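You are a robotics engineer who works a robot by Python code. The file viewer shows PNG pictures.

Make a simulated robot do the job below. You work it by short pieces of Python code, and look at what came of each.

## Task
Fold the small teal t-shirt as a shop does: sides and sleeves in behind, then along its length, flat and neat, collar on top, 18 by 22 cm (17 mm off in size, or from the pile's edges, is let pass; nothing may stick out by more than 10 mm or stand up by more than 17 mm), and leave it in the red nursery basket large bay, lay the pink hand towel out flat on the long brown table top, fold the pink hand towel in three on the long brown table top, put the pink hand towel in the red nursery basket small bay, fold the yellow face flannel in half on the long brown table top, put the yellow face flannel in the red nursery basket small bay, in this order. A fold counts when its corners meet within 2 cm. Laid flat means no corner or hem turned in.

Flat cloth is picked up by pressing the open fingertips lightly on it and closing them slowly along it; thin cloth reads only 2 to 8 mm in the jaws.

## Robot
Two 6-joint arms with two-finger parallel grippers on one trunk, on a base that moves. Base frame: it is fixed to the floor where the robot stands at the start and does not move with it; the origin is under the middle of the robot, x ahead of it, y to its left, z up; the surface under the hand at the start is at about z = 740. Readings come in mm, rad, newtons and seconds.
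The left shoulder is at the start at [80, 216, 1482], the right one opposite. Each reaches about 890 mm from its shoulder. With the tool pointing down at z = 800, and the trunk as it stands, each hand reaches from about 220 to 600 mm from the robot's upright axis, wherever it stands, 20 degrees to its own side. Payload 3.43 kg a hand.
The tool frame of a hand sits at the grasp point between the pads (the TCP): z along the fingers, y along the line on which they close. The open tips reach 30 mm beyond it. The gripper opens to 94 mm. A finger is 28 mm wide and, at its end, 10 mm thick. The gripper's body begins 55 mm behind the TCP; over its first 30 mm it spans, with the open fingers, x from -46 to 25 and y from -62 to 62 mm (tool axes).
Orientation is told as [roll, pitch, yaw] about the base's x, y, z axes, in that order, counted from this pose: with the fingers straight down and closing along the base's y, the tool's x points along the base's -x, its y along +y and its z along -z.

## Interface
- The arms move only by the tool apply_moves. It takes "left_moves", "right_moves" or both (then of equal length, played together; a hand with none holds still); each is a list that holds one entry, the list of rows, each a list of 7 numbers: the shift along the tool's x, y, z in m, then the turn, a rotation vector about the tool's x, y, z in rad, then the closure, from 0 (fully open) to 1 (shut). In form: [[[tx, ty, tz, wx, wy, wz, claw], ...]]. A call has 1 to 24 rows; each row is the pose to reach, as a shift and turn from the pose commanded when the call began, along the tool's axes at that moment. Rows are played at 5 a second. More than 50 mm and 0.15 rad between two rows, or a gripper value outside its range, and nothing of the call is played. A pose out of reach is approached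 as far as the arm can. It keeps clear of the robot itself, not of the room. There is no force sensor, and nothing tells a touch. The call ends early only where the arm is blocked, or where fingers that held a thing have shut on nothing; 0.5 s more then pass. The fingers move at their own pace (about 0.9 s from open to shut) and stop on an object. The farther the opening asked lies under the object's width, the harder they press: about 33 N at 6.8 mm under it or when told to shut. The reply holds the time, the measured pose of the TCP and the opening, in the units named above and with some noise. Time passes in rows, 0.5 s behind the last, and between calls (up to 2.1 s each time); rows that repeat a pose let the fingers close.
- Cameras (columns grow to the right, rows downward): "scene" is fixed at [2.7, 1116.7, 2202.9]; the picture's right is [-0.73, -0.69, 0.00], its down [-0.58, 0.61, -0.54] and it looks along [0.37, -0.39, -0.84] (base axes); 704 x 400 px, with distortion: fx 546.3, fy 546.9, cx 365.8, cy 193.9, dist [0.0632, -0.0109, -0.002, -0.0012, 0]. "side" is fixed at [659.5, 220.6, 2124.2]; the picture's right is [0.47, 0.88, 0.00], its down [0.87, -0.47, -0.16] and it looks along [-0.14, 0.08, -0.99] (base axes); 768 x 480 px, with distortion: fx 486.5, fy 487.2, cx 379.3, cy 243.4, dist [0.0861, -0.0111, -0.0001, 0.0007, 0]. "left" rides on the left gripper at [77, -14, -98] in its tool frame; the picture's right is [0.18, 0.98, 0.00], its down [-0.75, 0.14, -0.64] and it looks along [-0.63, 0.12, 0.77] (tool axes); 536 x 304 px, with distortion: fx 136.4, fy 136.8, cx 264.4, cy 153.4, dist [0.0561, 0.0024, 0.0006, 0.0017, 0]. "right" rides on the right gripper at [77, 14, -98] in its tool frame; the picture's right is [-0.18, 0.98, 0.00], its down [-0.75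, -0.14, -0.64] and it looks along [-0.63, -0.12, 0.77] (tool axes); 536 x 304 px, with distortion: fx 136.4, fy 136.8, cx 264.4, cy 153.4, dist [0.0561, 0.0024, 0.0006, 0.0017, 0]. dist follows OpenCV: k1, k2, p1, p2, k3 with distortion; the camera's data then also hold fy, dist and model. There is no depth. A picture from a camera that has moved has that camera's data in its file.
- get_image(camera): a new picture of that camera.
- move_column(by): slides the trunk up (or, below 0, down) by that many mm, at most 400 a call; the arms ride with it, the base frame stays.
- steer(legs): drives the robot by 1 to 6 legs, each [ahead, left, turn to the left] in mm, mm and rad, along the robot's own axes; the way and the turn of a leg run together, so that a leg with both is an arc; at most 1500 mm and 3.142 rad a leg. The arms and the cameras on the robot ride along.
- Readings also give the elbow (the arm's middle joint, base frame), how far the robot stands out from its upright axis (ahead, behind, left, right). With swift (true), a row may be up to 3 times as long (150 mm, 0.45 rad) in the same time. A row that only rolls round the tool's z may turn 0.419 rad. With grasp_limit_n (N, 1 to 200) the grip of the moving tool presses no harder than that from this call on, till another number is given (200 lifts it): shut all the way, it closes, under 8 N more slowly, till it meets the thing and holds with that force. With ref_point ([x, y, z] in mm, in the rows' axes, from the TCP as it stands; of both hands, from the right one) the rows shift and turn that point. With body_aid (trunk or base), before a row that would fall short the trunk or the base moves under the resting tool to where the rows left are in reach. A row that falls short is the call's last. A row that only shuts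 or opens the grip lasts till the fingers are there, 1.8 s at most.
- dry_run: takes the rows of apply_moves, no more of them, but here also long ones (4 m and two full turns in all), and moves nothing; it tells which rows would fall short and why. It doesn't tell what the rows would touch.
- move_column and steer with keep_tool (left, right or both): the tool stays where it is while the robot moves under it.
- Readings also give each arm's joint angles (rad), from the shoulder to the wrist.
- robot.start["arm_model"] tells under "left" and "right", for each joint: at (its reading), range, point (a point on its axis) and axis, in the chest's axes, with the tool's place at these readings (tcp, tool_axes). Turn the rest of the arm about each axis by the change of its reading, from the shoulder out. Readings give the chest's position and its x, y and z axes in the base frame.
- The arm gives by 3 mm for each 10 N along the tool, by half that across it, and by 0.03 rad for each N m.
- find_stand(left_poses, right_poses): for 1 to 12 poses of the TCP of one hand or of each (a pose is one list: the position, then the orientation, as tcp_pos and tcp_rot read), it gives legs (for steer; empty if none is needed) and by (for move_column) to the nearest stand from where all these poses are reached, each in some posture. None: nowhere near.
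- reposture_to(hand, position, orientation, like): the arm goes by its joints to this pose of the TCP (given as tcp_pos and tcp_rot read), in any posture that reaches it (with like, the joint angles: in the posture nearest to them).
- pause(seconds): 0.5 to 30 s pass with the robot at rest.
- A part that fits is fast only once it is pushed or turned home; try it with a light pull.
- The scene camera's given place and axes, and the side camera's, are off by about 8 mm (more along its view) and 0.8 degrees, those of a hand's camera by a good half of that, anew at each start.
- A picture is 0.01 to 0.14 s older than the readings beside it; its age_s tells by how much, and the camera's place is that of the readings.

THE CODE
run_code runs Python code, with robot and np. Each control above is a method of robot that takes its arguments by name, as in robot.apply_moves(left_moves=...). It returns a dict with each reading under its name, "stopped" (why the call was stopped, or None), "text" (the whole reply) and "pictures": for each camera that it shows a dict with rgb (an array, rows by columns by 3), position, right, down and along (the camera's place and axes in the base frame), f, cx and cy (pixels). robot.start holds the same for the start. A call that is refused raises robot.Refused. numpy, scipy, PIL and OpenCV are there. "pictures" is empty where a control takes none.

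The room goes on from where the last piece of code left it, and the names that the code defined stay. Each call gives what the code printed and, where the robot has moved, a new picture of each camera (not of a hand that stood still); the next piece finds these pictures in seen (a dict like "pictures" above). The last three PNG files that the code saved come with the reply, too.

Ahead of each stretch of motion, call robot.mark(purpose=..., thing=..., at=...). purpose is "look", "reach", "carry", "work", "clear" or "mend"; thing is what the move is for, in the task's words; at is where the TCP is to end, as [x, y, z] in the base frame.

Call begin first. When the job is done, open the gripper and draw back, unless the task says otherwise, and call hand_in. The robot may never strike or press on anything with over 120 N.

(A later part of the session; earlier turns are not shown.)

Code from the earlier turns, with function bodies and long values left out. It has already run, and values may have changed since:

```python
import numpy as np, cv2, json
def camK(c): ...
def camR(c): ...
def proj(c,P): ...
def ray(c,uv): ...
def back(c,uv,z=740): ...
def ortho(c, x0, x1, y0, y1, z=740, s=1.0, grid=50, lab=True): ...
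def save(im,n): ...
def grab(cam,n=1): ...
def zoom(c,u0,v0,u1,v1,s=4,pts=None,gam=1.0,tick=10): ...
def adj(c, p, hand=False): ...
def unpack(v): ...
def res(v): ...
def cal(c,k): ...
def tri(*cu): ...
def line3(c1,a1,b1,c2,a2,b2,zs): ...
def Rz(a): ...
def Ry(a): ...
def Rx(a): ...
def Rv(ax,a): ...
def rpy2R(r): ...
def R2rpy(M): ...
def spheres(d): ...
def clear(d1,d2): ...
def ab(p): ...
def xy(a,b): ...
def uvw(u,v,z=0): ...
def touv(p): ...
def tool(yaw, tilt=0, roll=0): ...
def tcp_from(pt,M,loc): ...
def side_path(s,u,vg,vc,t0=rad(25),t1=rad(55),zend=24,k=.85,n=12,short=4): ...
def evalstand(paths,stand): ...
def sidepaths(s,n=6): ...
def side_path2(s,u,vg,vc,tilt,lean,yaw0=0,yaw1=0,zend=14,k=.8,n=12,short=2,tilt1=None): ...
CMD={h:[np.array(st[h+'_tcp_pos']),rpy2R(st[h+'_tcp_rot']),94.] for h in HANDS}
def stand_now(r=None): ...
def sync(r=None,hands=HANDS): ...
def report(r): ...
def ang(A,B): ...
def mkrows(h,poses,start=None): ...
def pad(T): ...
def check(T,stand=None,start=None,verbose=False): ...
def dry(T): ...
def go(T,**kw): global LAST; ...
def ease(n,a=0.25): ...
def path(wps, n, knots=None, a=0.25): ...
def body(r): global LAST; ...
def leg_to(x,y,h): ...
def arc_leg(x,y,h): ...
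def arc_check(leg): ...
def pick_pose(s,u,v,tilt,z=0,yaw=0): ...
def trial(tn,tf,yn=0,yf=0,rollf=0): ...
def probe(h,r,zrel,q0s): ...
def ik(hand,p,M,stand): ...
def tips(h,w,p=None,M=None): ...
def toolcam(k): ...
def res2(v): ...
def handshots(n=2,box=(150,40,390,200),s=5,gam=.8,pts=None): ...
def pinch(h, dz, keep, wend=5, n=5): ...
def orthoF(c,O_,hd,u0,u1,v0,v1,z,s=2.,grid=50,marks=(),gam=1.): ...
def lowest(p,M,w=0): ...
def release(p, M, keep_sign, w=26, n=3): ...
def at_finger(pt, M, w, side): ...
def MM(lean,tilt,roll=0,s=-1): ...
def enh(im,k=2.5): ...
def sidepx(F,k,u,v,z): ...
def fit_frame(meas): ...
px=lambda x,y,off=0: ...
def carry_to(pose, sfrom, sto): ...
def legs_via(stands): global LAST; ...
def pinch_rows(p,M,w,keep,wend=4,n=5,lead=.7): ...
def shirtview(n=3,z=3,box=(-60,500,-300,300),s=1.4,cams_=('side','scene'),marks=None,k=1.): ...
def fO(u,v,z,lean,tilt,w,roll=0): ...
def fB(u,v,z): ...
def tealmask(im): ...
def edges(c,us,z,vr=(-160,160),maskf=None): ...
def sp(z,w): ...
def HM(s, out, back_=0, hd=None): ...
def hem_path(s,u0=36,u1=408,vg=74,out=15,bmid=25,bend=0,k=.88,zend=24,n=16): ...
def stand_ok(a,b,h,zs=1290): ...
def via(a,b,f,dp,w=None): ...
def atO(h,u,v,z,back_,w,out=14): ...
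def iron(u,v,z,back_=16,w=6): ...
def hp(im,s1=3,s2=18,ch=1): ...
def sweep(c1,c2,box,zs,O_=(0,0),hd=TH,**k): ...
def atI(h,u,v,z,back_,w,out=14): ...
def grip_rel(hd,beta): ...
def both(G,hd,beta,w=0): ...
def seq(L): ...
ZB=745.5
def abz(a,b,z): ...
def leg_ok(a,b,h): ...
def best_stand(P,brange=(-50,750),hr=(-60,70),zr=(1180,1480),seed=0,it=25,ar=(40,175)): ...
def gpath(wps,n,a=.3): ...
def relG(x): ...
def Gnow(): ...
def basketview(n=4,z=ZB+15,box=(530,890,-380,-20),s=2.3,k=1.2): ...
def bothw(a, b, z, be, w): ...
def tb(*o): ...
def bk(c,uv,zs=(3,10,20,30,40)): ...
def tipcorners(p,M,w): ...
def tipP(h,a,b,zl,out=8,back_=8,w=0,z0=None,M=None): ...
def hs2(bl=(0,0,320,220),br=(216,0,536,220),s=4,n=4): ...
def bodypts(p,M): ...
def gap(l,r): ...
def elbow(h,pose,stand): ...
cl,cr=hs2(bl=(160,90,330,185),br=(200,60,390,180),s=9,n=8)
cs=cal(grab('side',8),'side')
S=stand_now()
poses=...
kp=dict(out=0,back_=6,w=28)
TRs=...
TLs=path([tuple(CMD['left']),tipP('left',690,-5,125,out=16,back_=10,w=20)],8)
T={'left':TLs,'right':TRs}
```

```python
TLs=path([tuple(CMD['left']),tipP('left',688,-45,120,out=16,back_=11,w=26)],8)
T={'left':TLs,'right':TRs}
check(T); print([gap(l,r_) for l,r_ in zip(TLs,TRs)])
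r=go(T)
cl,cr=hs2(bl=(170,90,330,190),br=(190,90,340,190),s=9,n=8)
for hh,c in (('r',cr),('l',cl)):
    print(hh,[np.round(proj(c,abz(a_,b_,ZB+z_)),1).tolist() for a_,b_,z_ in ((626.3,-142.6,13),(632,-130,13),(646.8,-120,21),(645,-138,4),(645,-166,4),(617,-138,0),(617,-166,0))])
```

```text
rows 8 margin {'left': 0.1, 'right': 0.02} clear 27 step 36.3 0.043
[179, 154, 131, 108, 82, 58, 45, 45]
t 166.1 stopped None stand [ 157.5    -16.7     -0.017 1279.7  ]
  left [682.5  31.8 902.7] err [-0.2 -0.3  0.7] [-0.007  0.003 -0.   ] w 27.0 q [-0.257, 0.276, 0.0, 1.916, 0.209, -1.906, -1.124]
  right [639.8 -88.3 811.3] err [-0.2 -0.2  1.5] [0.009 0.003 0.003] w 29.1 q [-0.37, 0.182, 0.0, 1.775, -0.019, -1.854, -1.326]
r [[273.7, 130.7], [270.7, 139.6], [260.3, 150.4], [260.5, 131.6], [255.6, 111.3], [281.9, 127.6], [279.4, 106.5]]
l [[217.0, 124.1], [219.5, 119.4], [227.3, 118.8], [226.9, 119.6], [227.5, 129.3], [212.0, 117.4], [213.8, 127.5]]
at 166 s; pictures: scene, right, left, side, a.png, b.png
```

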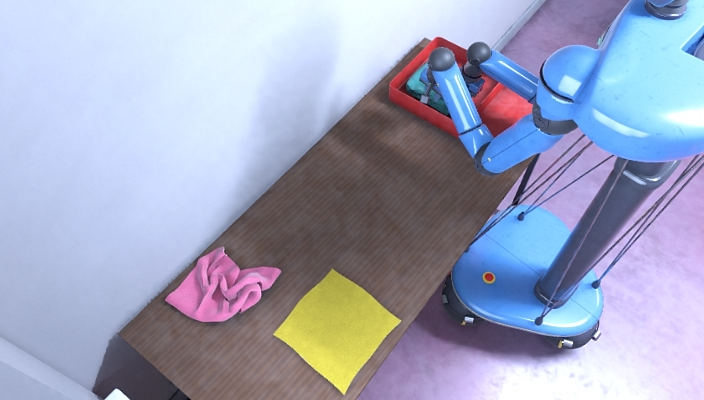

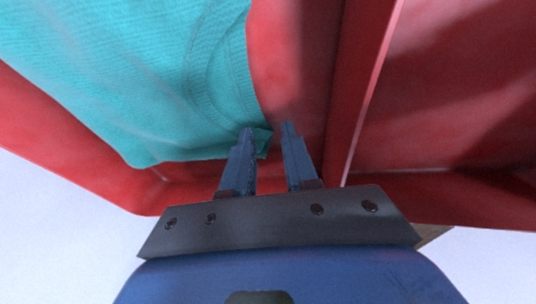

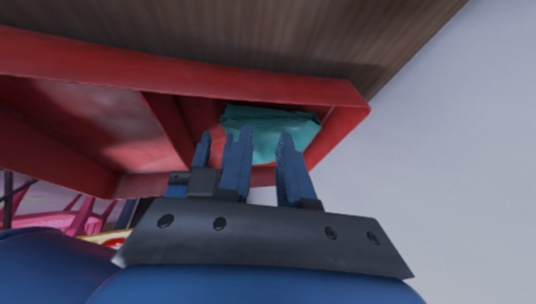

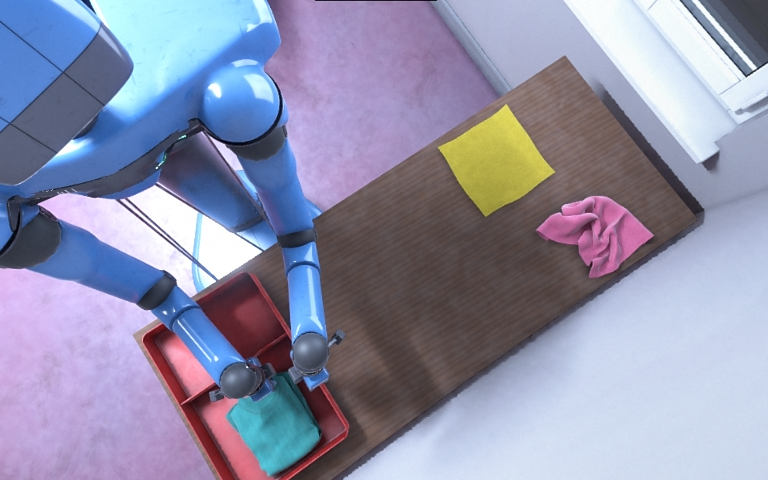

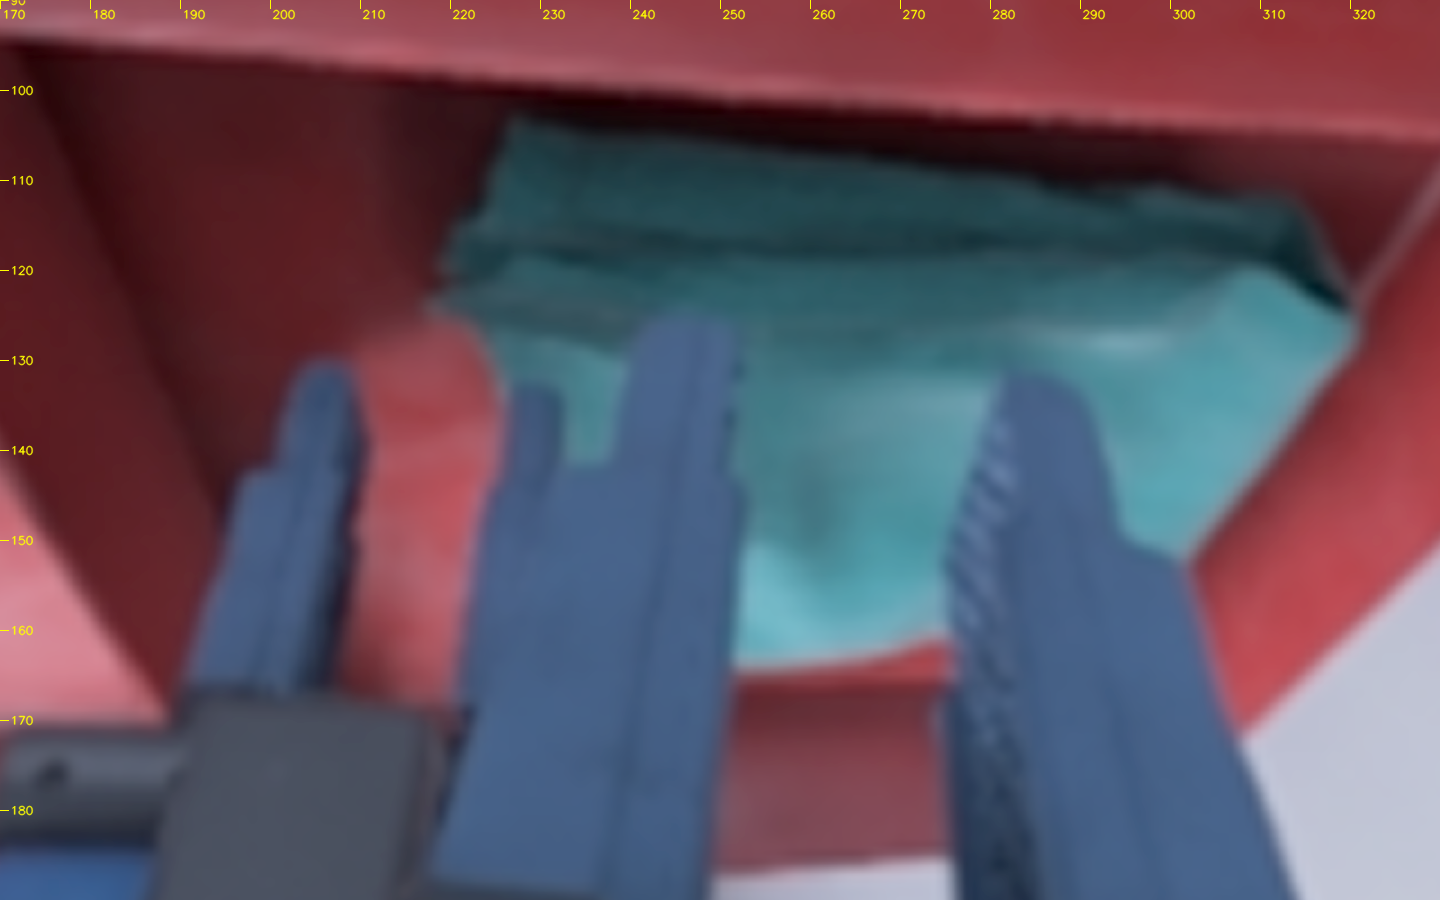

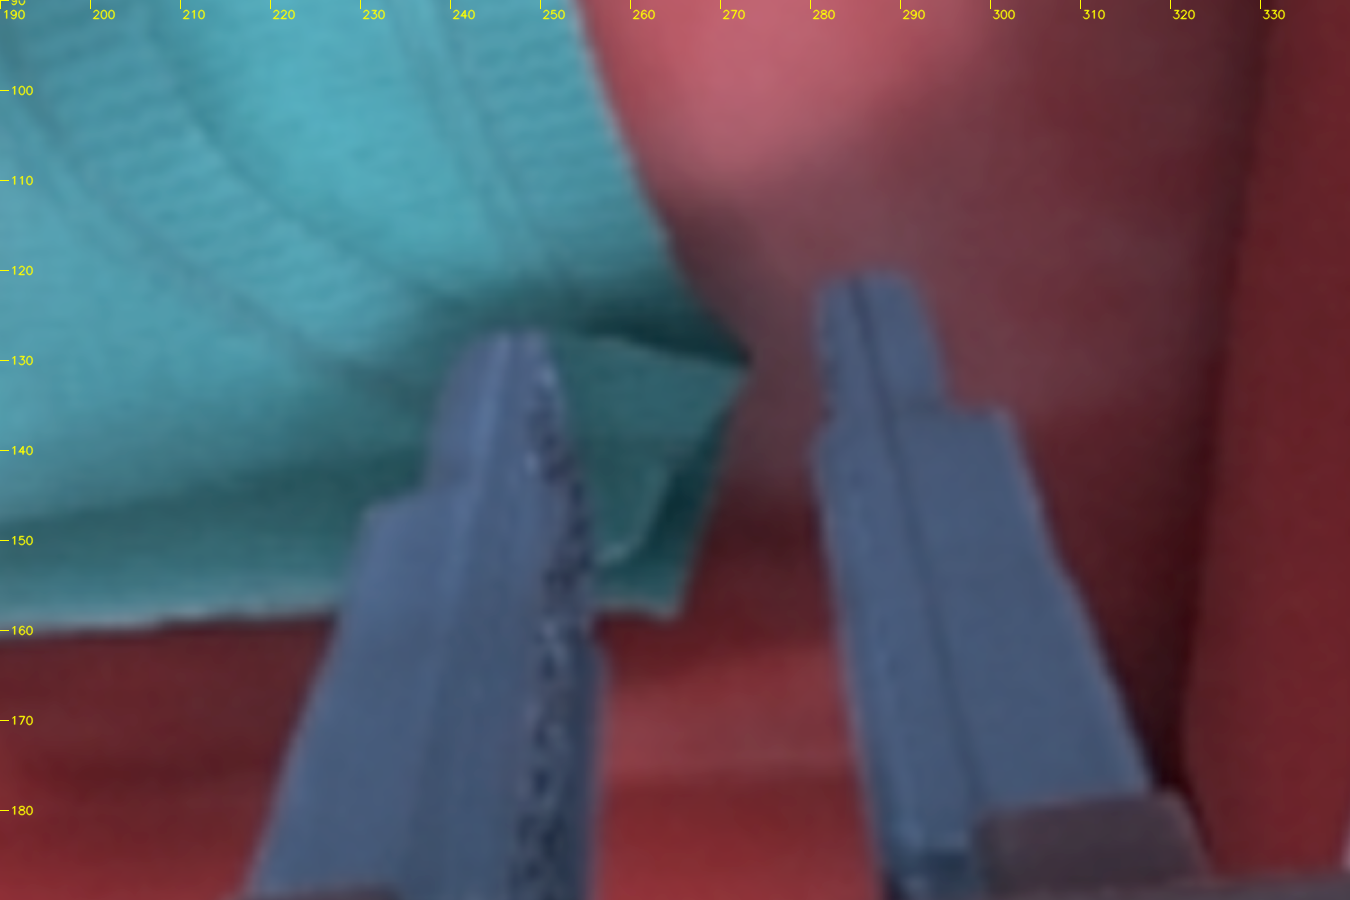

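```python
TRs=[tipP('right',631.5,-152,z_,**kp) for z_ in (20,9,3,0.3)]
robot.mark(purpose='mend',thing='small teal t-shirt',at=[float(x) for x in TRs[-1][0]])
r=go({'right':TRs})
cl,cr=hs2(bl=(190,90,290,150),br=(215,100,325,180),s=12,n=8)
```

```text
t 167.2 stopped None stand [ 157.4    -16.6     -0.017 1279.8  ]
  left [682.4  31.9 902.7] err [-0.3 -0.2  0.7] [-0.007  0.003 -0.   ] w 27.0 q [-0.257, 0.276, 0.0, 1.916, 0.209, -1.906, -1.124]
  right [640.3 -87.8 779.8] err [-0.2  0.3  1.7] [ 0.    -0.003  0.002] w 29.1 q [-0.374, 0.164, 0.0, 1.696, -0.026, -1.756, -1.323]
at 167 s; pictures: scene, right, side, a.png, b.png
```

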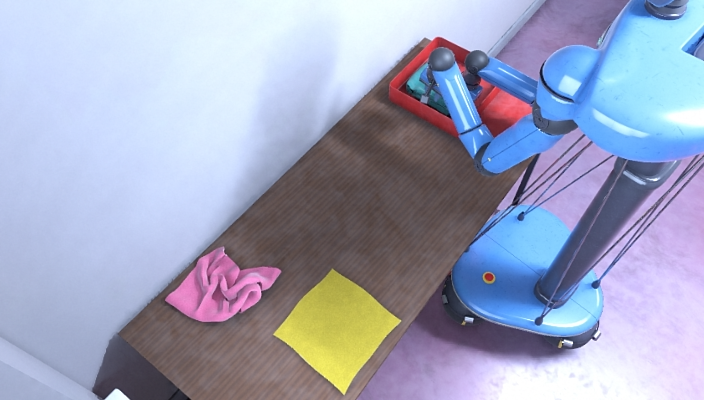

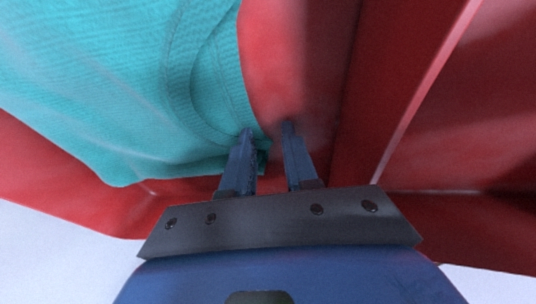

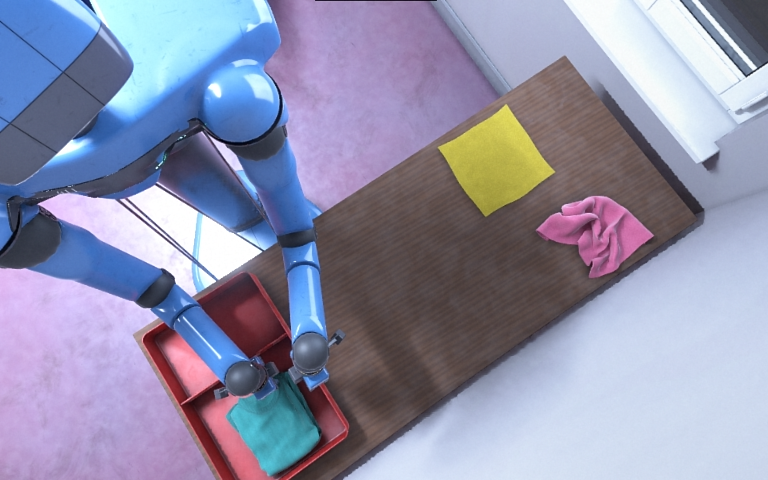

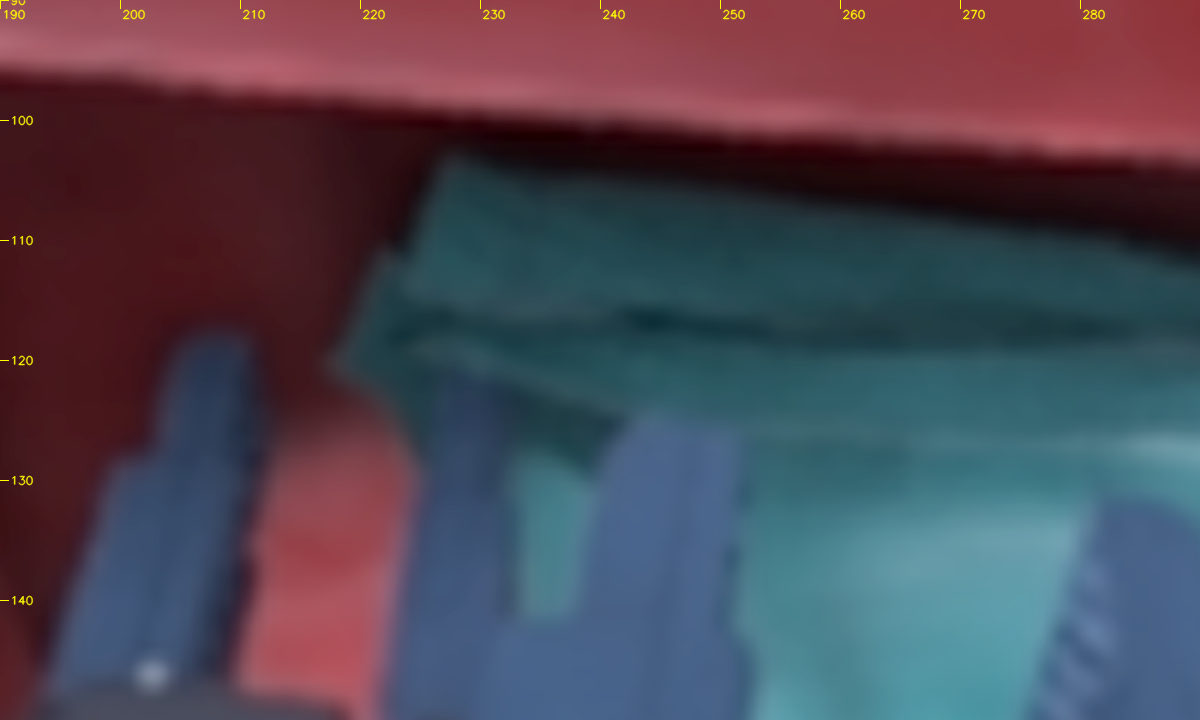

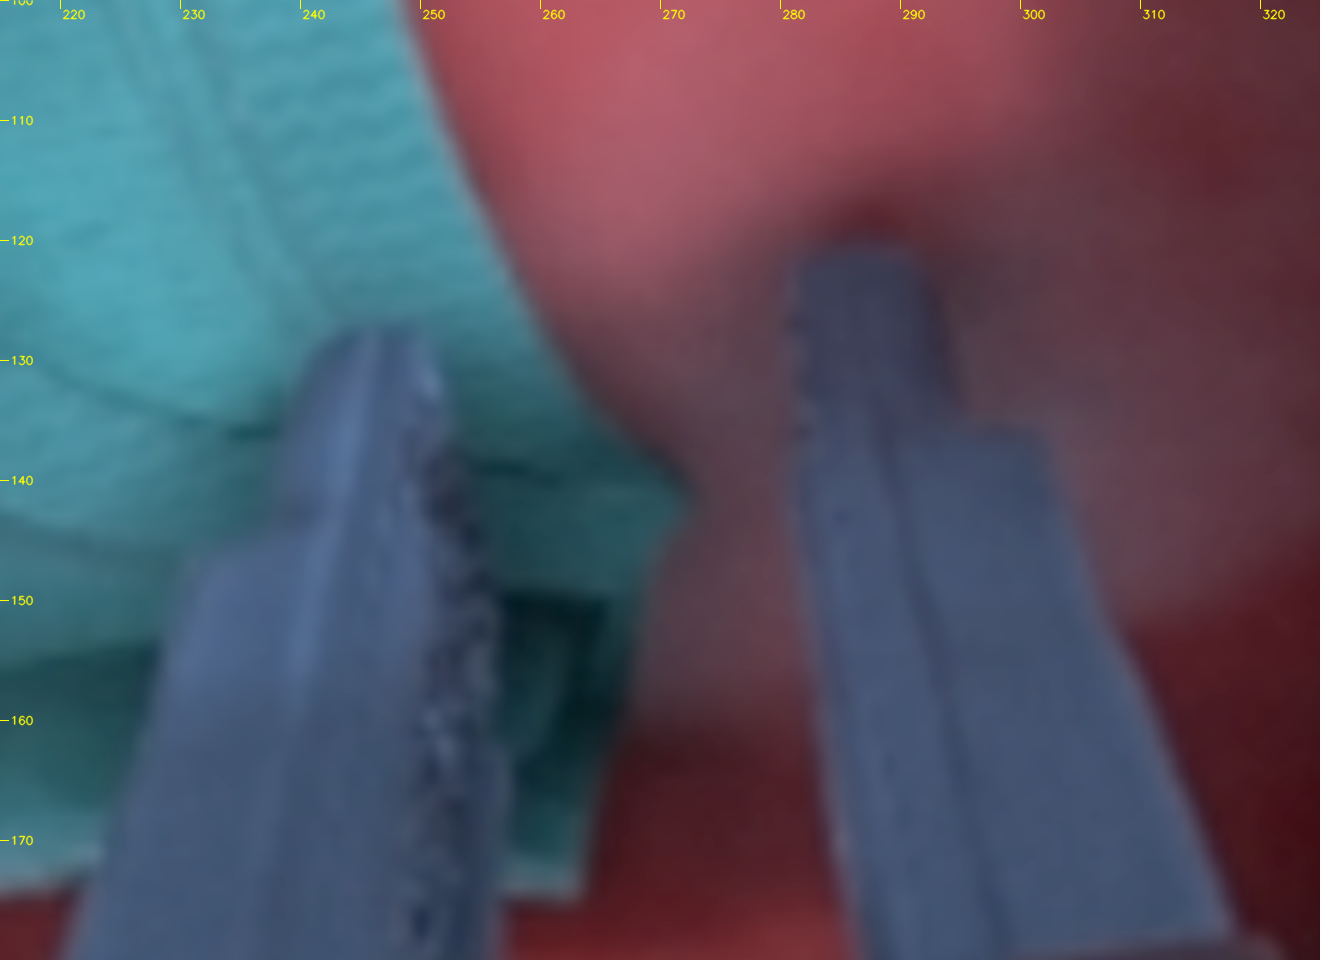

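```python
def pinchA(h,apad,b,ws,bes,zs,out=0,far=True):
    return [tipP(h,apad+(-w/2 if far else w/2),b,z_,out=out,back_=be,w=w) for w,be,z_ in zip(ws,bes,zs)]
TRs=pinchA('right',646,-152,(28,23,17,11,6,0,0),(6,7,8.5,10,11.5,12,12),(-2,-2.2,-2.3,-2.4,-2.5,-2.5,-2.5))
check({'right':TRs})
r=go({'right':TRs})
cl,cr=hs2(bl=(190,90,290,150),br=(215,100,325,180),s=12,n=4)
```

```text
rows 7 margin {'left': 0.1, 'right': 0.26} clear 43 step 2.8 0.026
t 168.7 stopped None stand [ 156.7    -16.7     -0.017 1279.8  ]
  left [681.9  31.8 903. ] err [-0.8 -0.3  1. ] [-0.007  0.002  0.   ] w 27.0 q [-0.257, 0.276, 0.0, 1.916, 0.209, -1.906, -1.124]
  right [650.9 -85.7 777.7] err [-0.9  1.2  3.3] [-0.     0.001  0.002] w 0.0 q [-0.382, 0.14, 0.0, 1.712, -0.052, -1.649, -1.318]
at 169 s; pictures: scene, right, side, a.png, b.png
```

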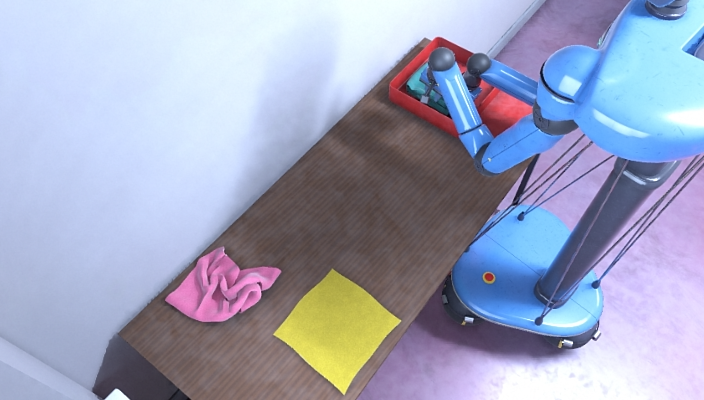

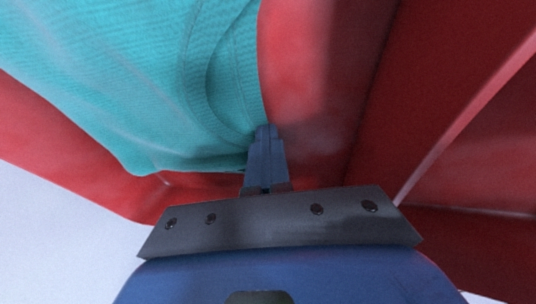

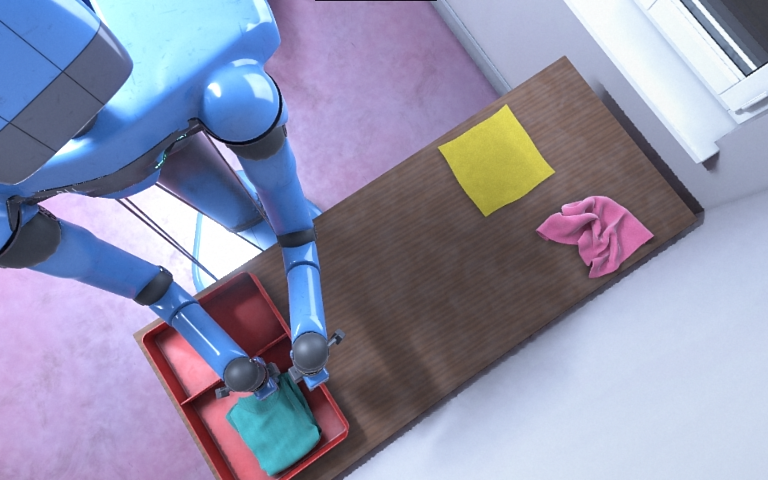

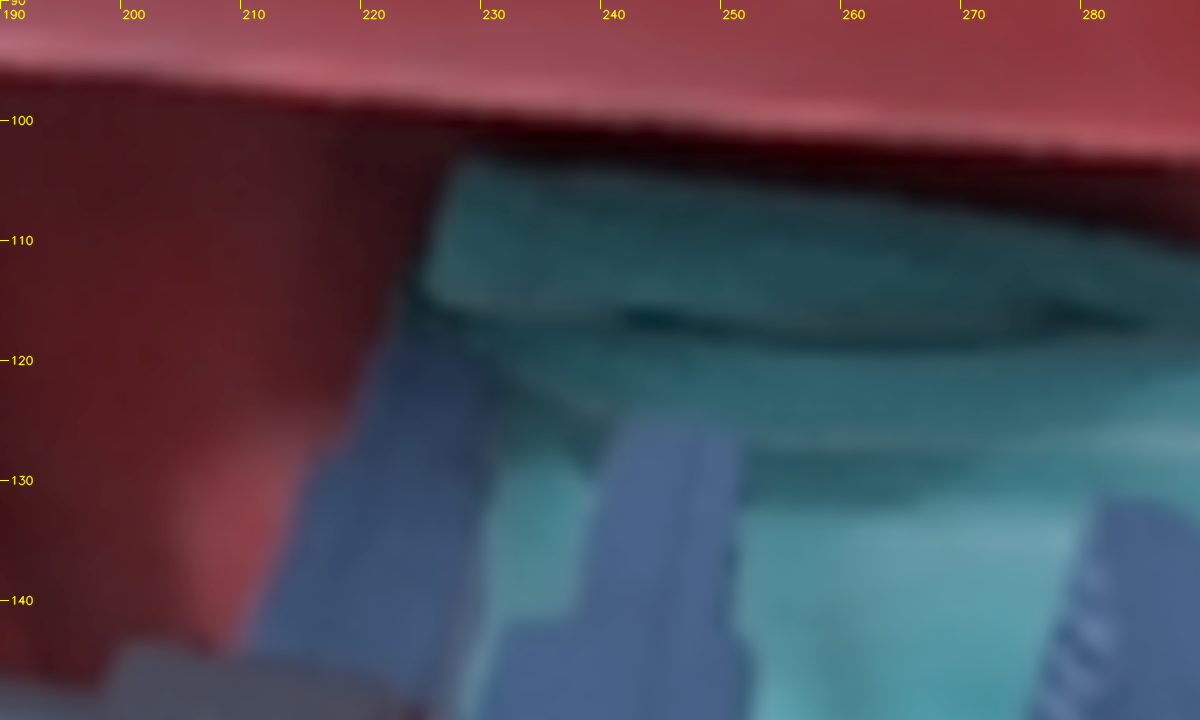

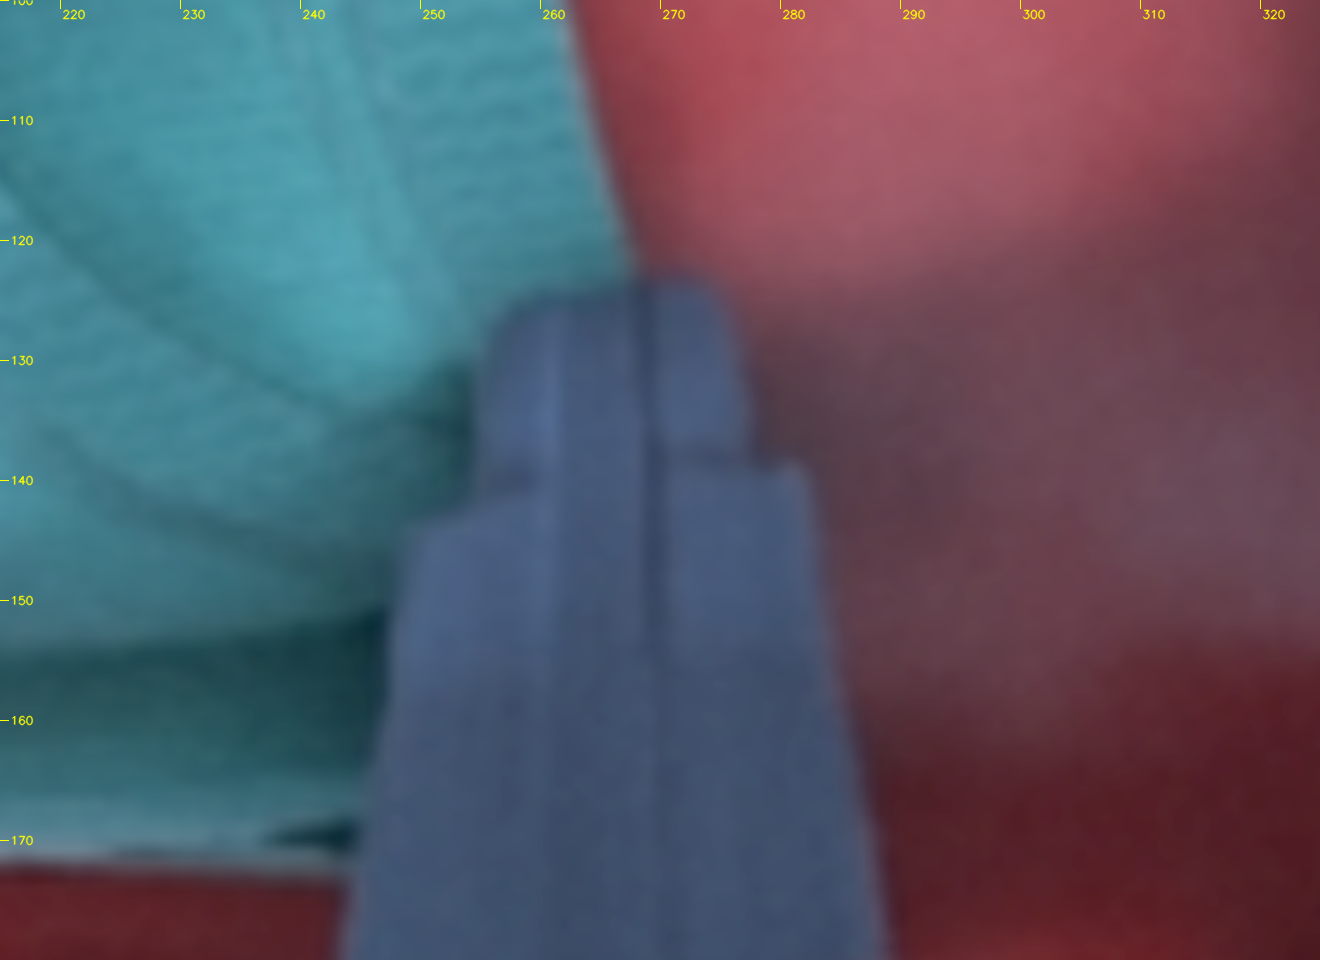

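```python
TRs=[tipP('right',646,-152,8,out=0,back_=11,w=6),tipP('right',646,-152,20,out=0,back_=9,w=18),tipP('right',648,-152,27,out=0,back_=7,w=28)]
robot.mark(purpose='mend',thing='small teal t-shirt',at=[float(x) for x in TRs[-1][0]])
r=go({'right':TRs})
cl,cr=hs2(bl=(190,90,290,150),br=(215,100,325,180),s=12,n=8)
```

```text
t 170.0 stopped None stand [ 157.6    -16.8     -0.017 1279.7  ]
  left [682.6  31.7 902.7] err [-0.1 -0.4  0.7] [-0.007  0.004 -0.   ] w 27.0 q [-0.257, 0.276, 0.0, 1.916, 0.209, -1.906, -1.124]
  right [656.8 -86.1 807.3] err [0.4 0.4 2.1] [0.003 0.    0.002] w 28.1 q [-0.365, 0.215, 0.0, 1.717, -0.026, -1.812, -1.333]
at 170 s; pictures: scene, right, side, a.png, b.png
```

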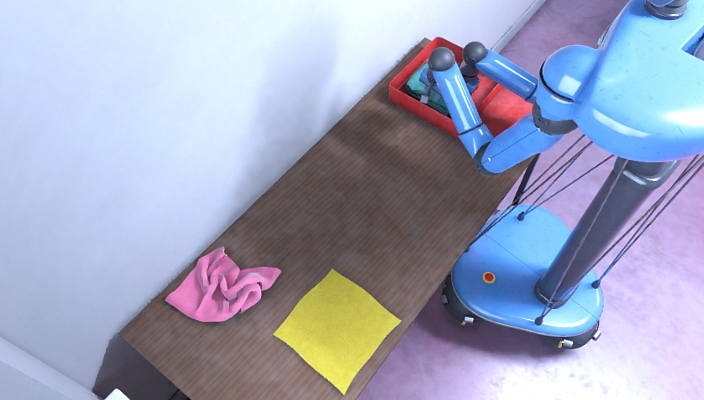

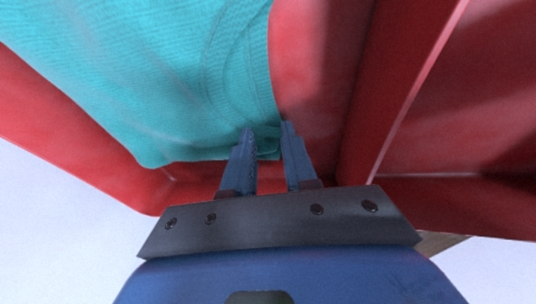

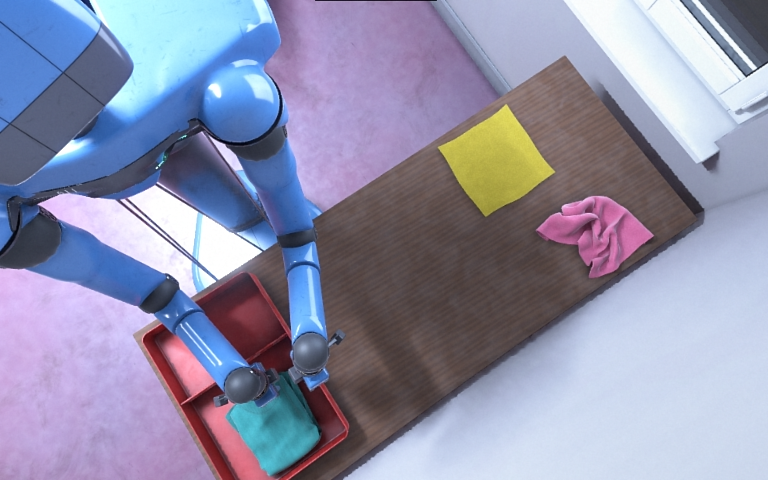

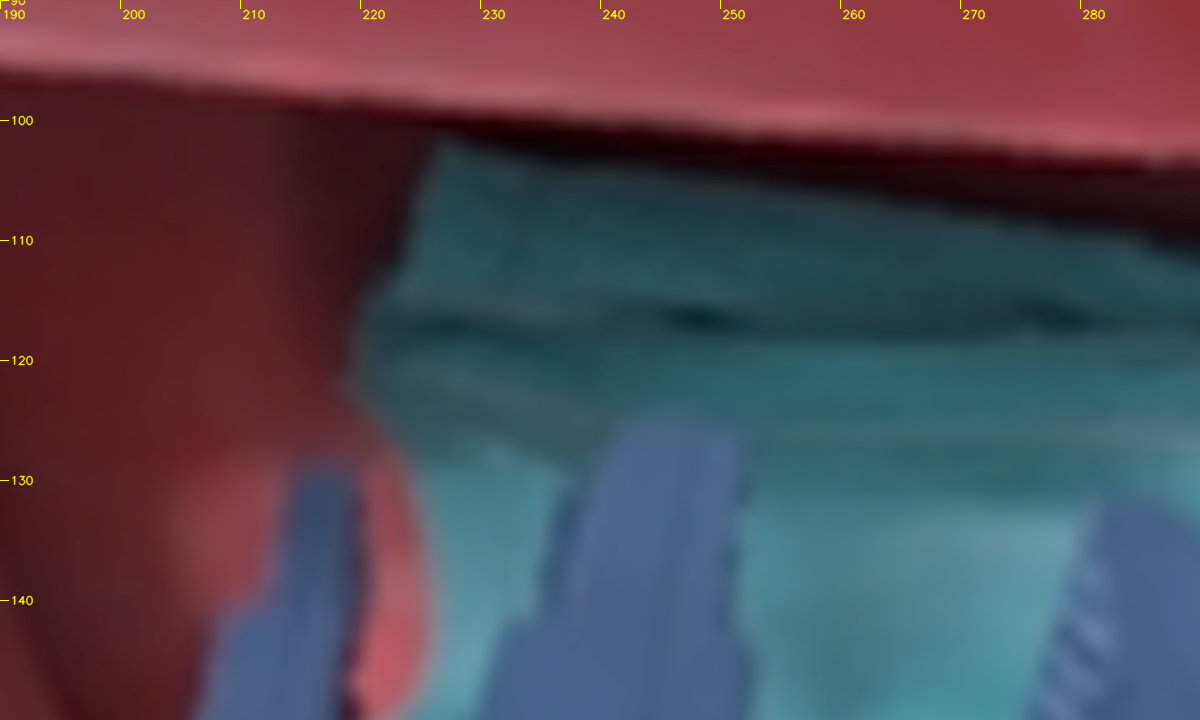

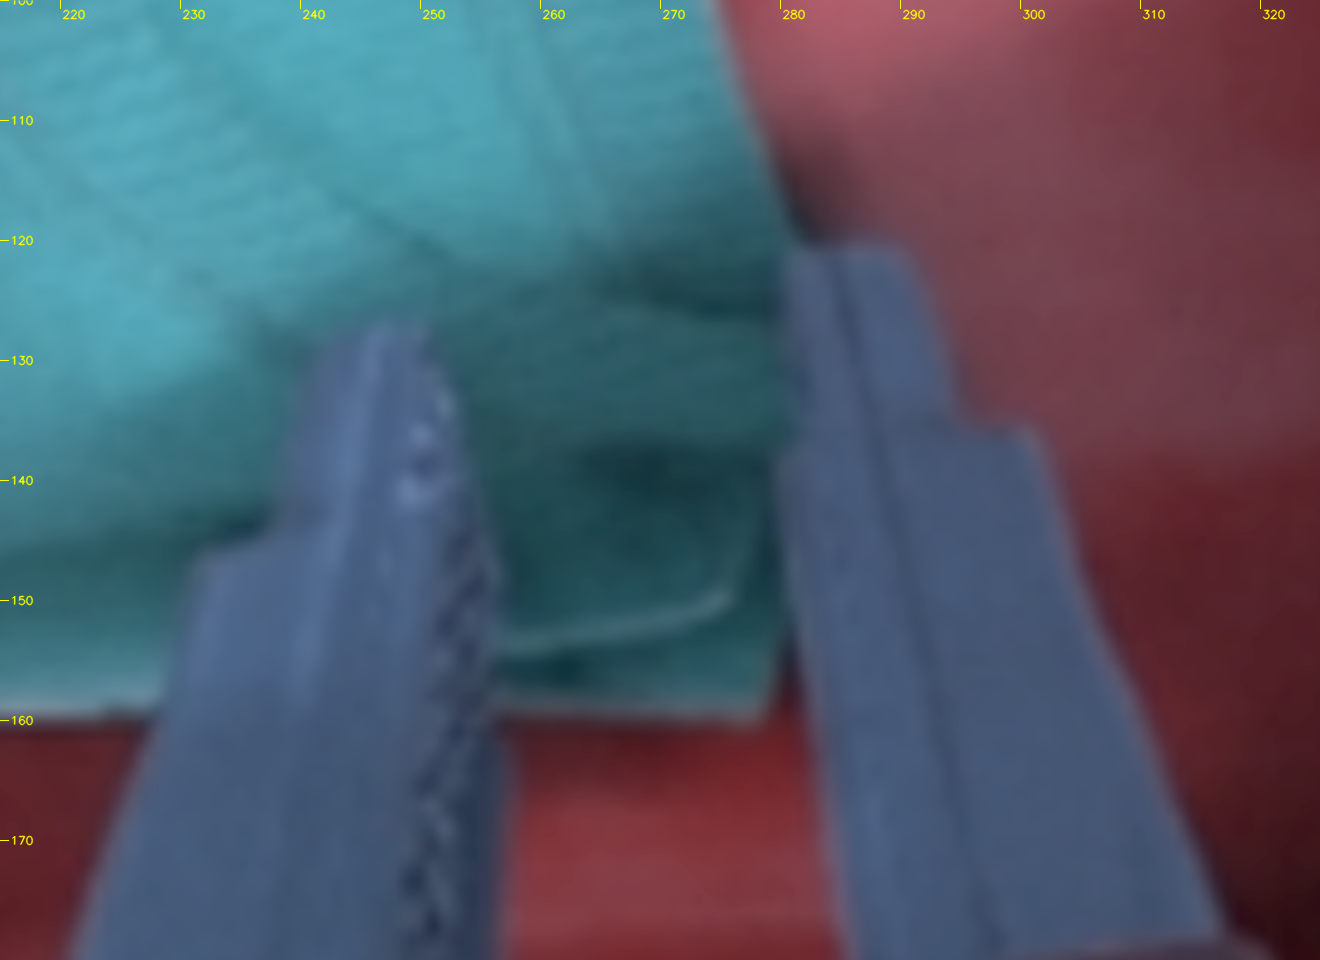

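```python
print(bk(cl,(218.3,122),(3,6,10)))
TRs=[tipP('right',650.5,-153,z_,out=0,back_=7,w=29) for z_ in (14,4,-1.5,-2.6)]
r=go({'right':TRs})
cl,cr=hs2(bl=(190,90,290,150),br=(215,100,325,180),s=12,n=4)
```

```text
[(3, ([628, -147],)), (6, ([628, -144],)), (10, ([629, -140],))]
t 171.2 stopped None stand [ 157.     -16.6     -0.017 1279.8  ]
  left [682.1  31.9 902.8] err [-0.6 -0.2  0.8] [-0.007  0.004 -0.   ] w 27.0 q [-0.257, 0.276, 0.0, 1.916, 0.209, -1.906, -1.124]
  right [659.2 -86.4 779.6] err [0.3 0.8 3.9] [ 0.005 -0.003  0.002] w 28.1 q [-0.361, 0.204, 0.0, 1.642, -0.024, -1.723, -1.335]
at 171 s; pictures: scene, right, side, a.png, b.png
```

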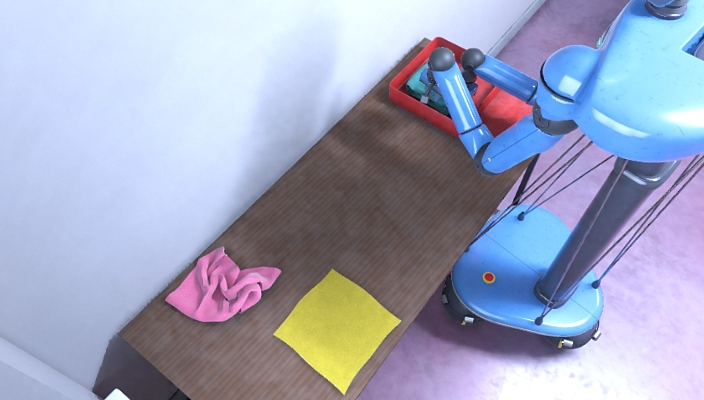

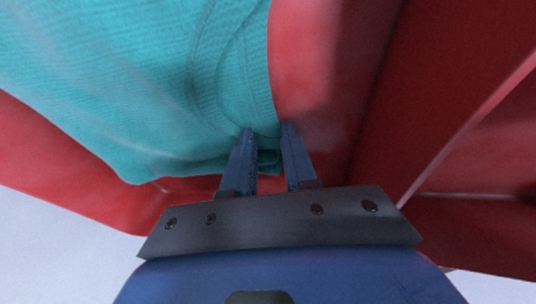

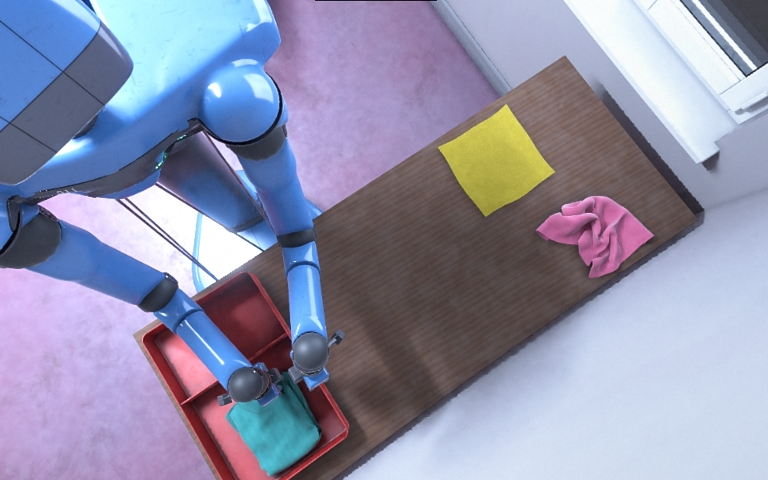

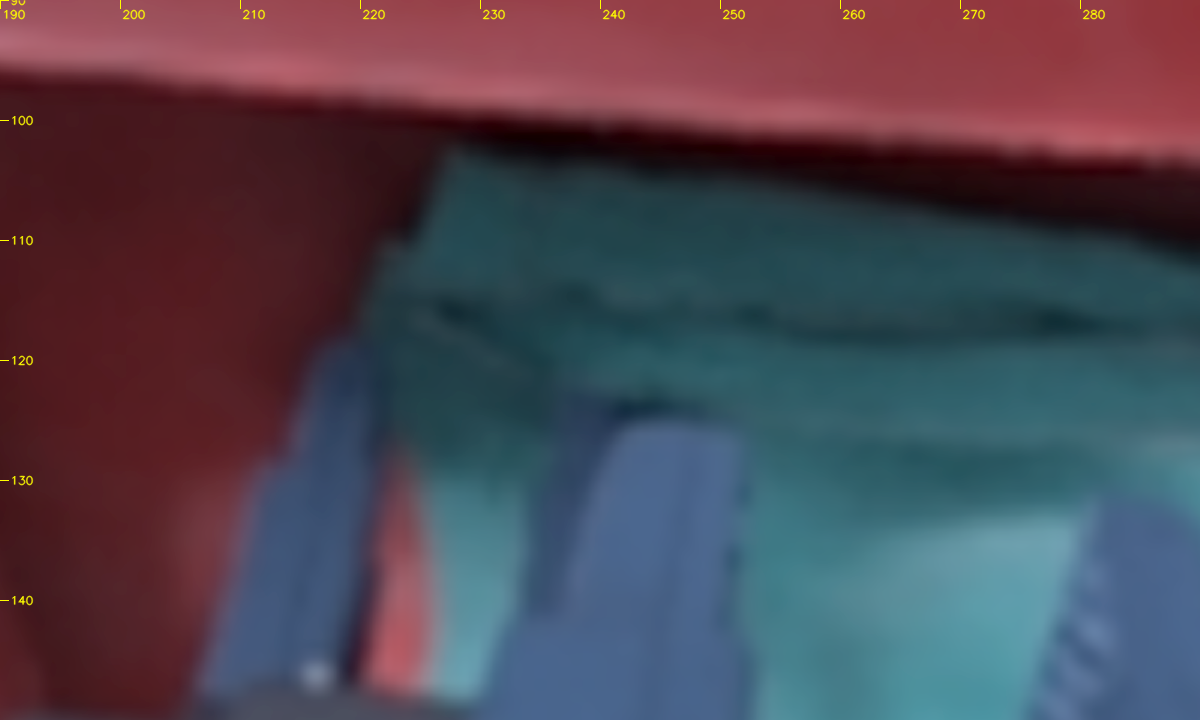

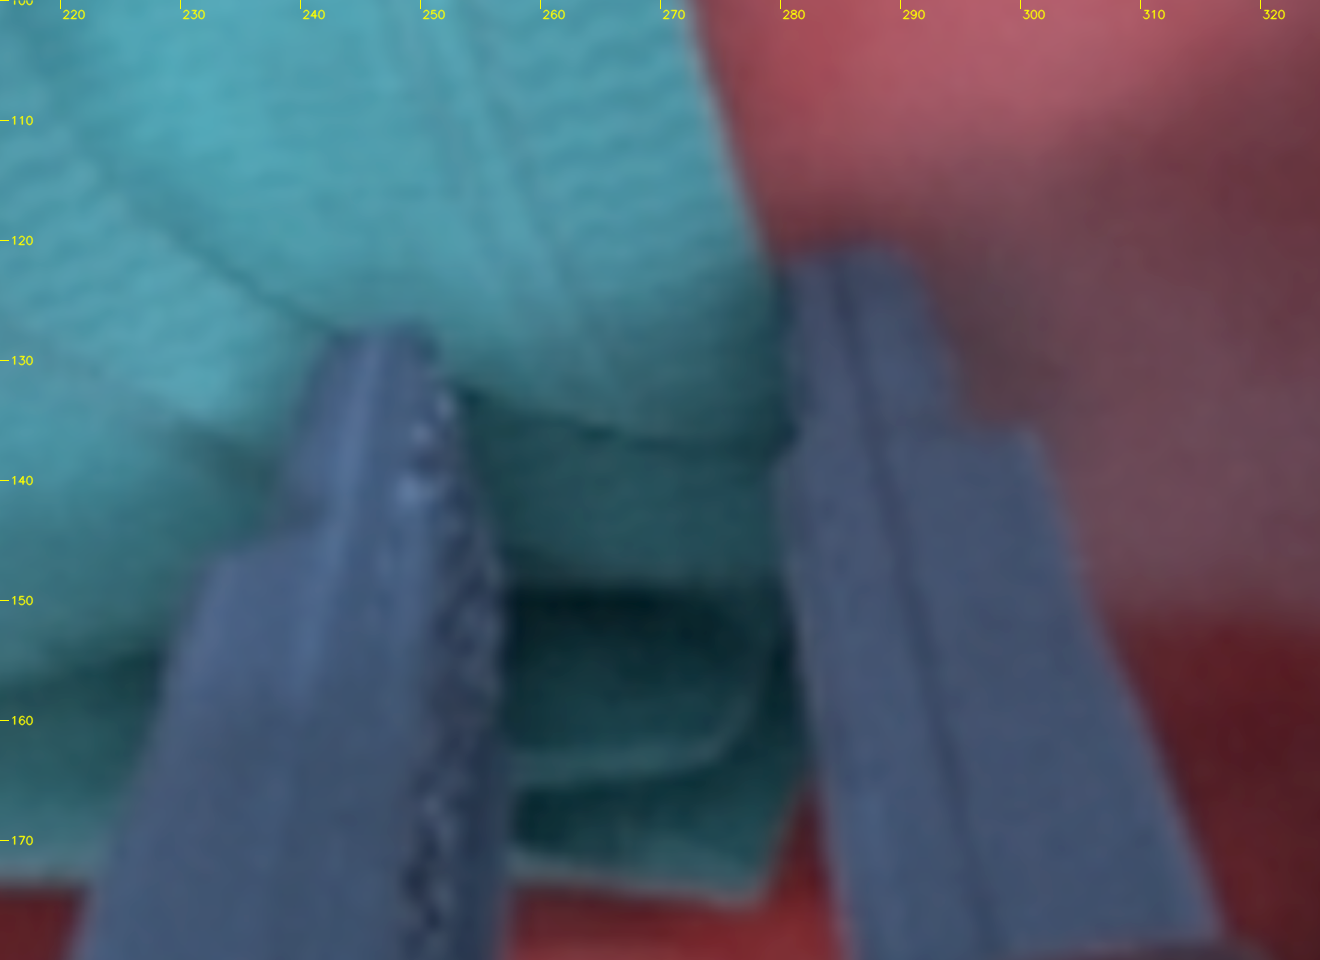

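```python
TRs=pinchA('right',665,-153,(25,20,15,10,5,0,0),(8,9.5,11.5,14,16,17,17),(-2.6,-2.6,-2.5,-2.4,-2.2,-2,-1.5))
r=go({'right':TRs})
cl,cr=hs2(bl=(190,90,290,150),br=(215,100,325,180),s=12,n=4)
```

```text
t 172.6 stopped None stand [ 156.6    -16.6     -0.017 1279.8  ]
  left [681.8  31.8 903.1] err [-0.9 -0.3  1.1] [-0.007  0.002  0.   ] w 27.0 q [-0.257, 0.276, 0.0, 1.916, 0.209, -1.906, -1.124]
  right [667.7 -85.4 779.6] err [-0.6  0.9  4. ] [ 0.005 -0.002 -0.004] w 4.6 q [-0.379, 0.133, 0.0, 1.71, -0.072, -1.555, -1.316]
at 173 s; pictures: scene, right, side, a.png, b.png
```

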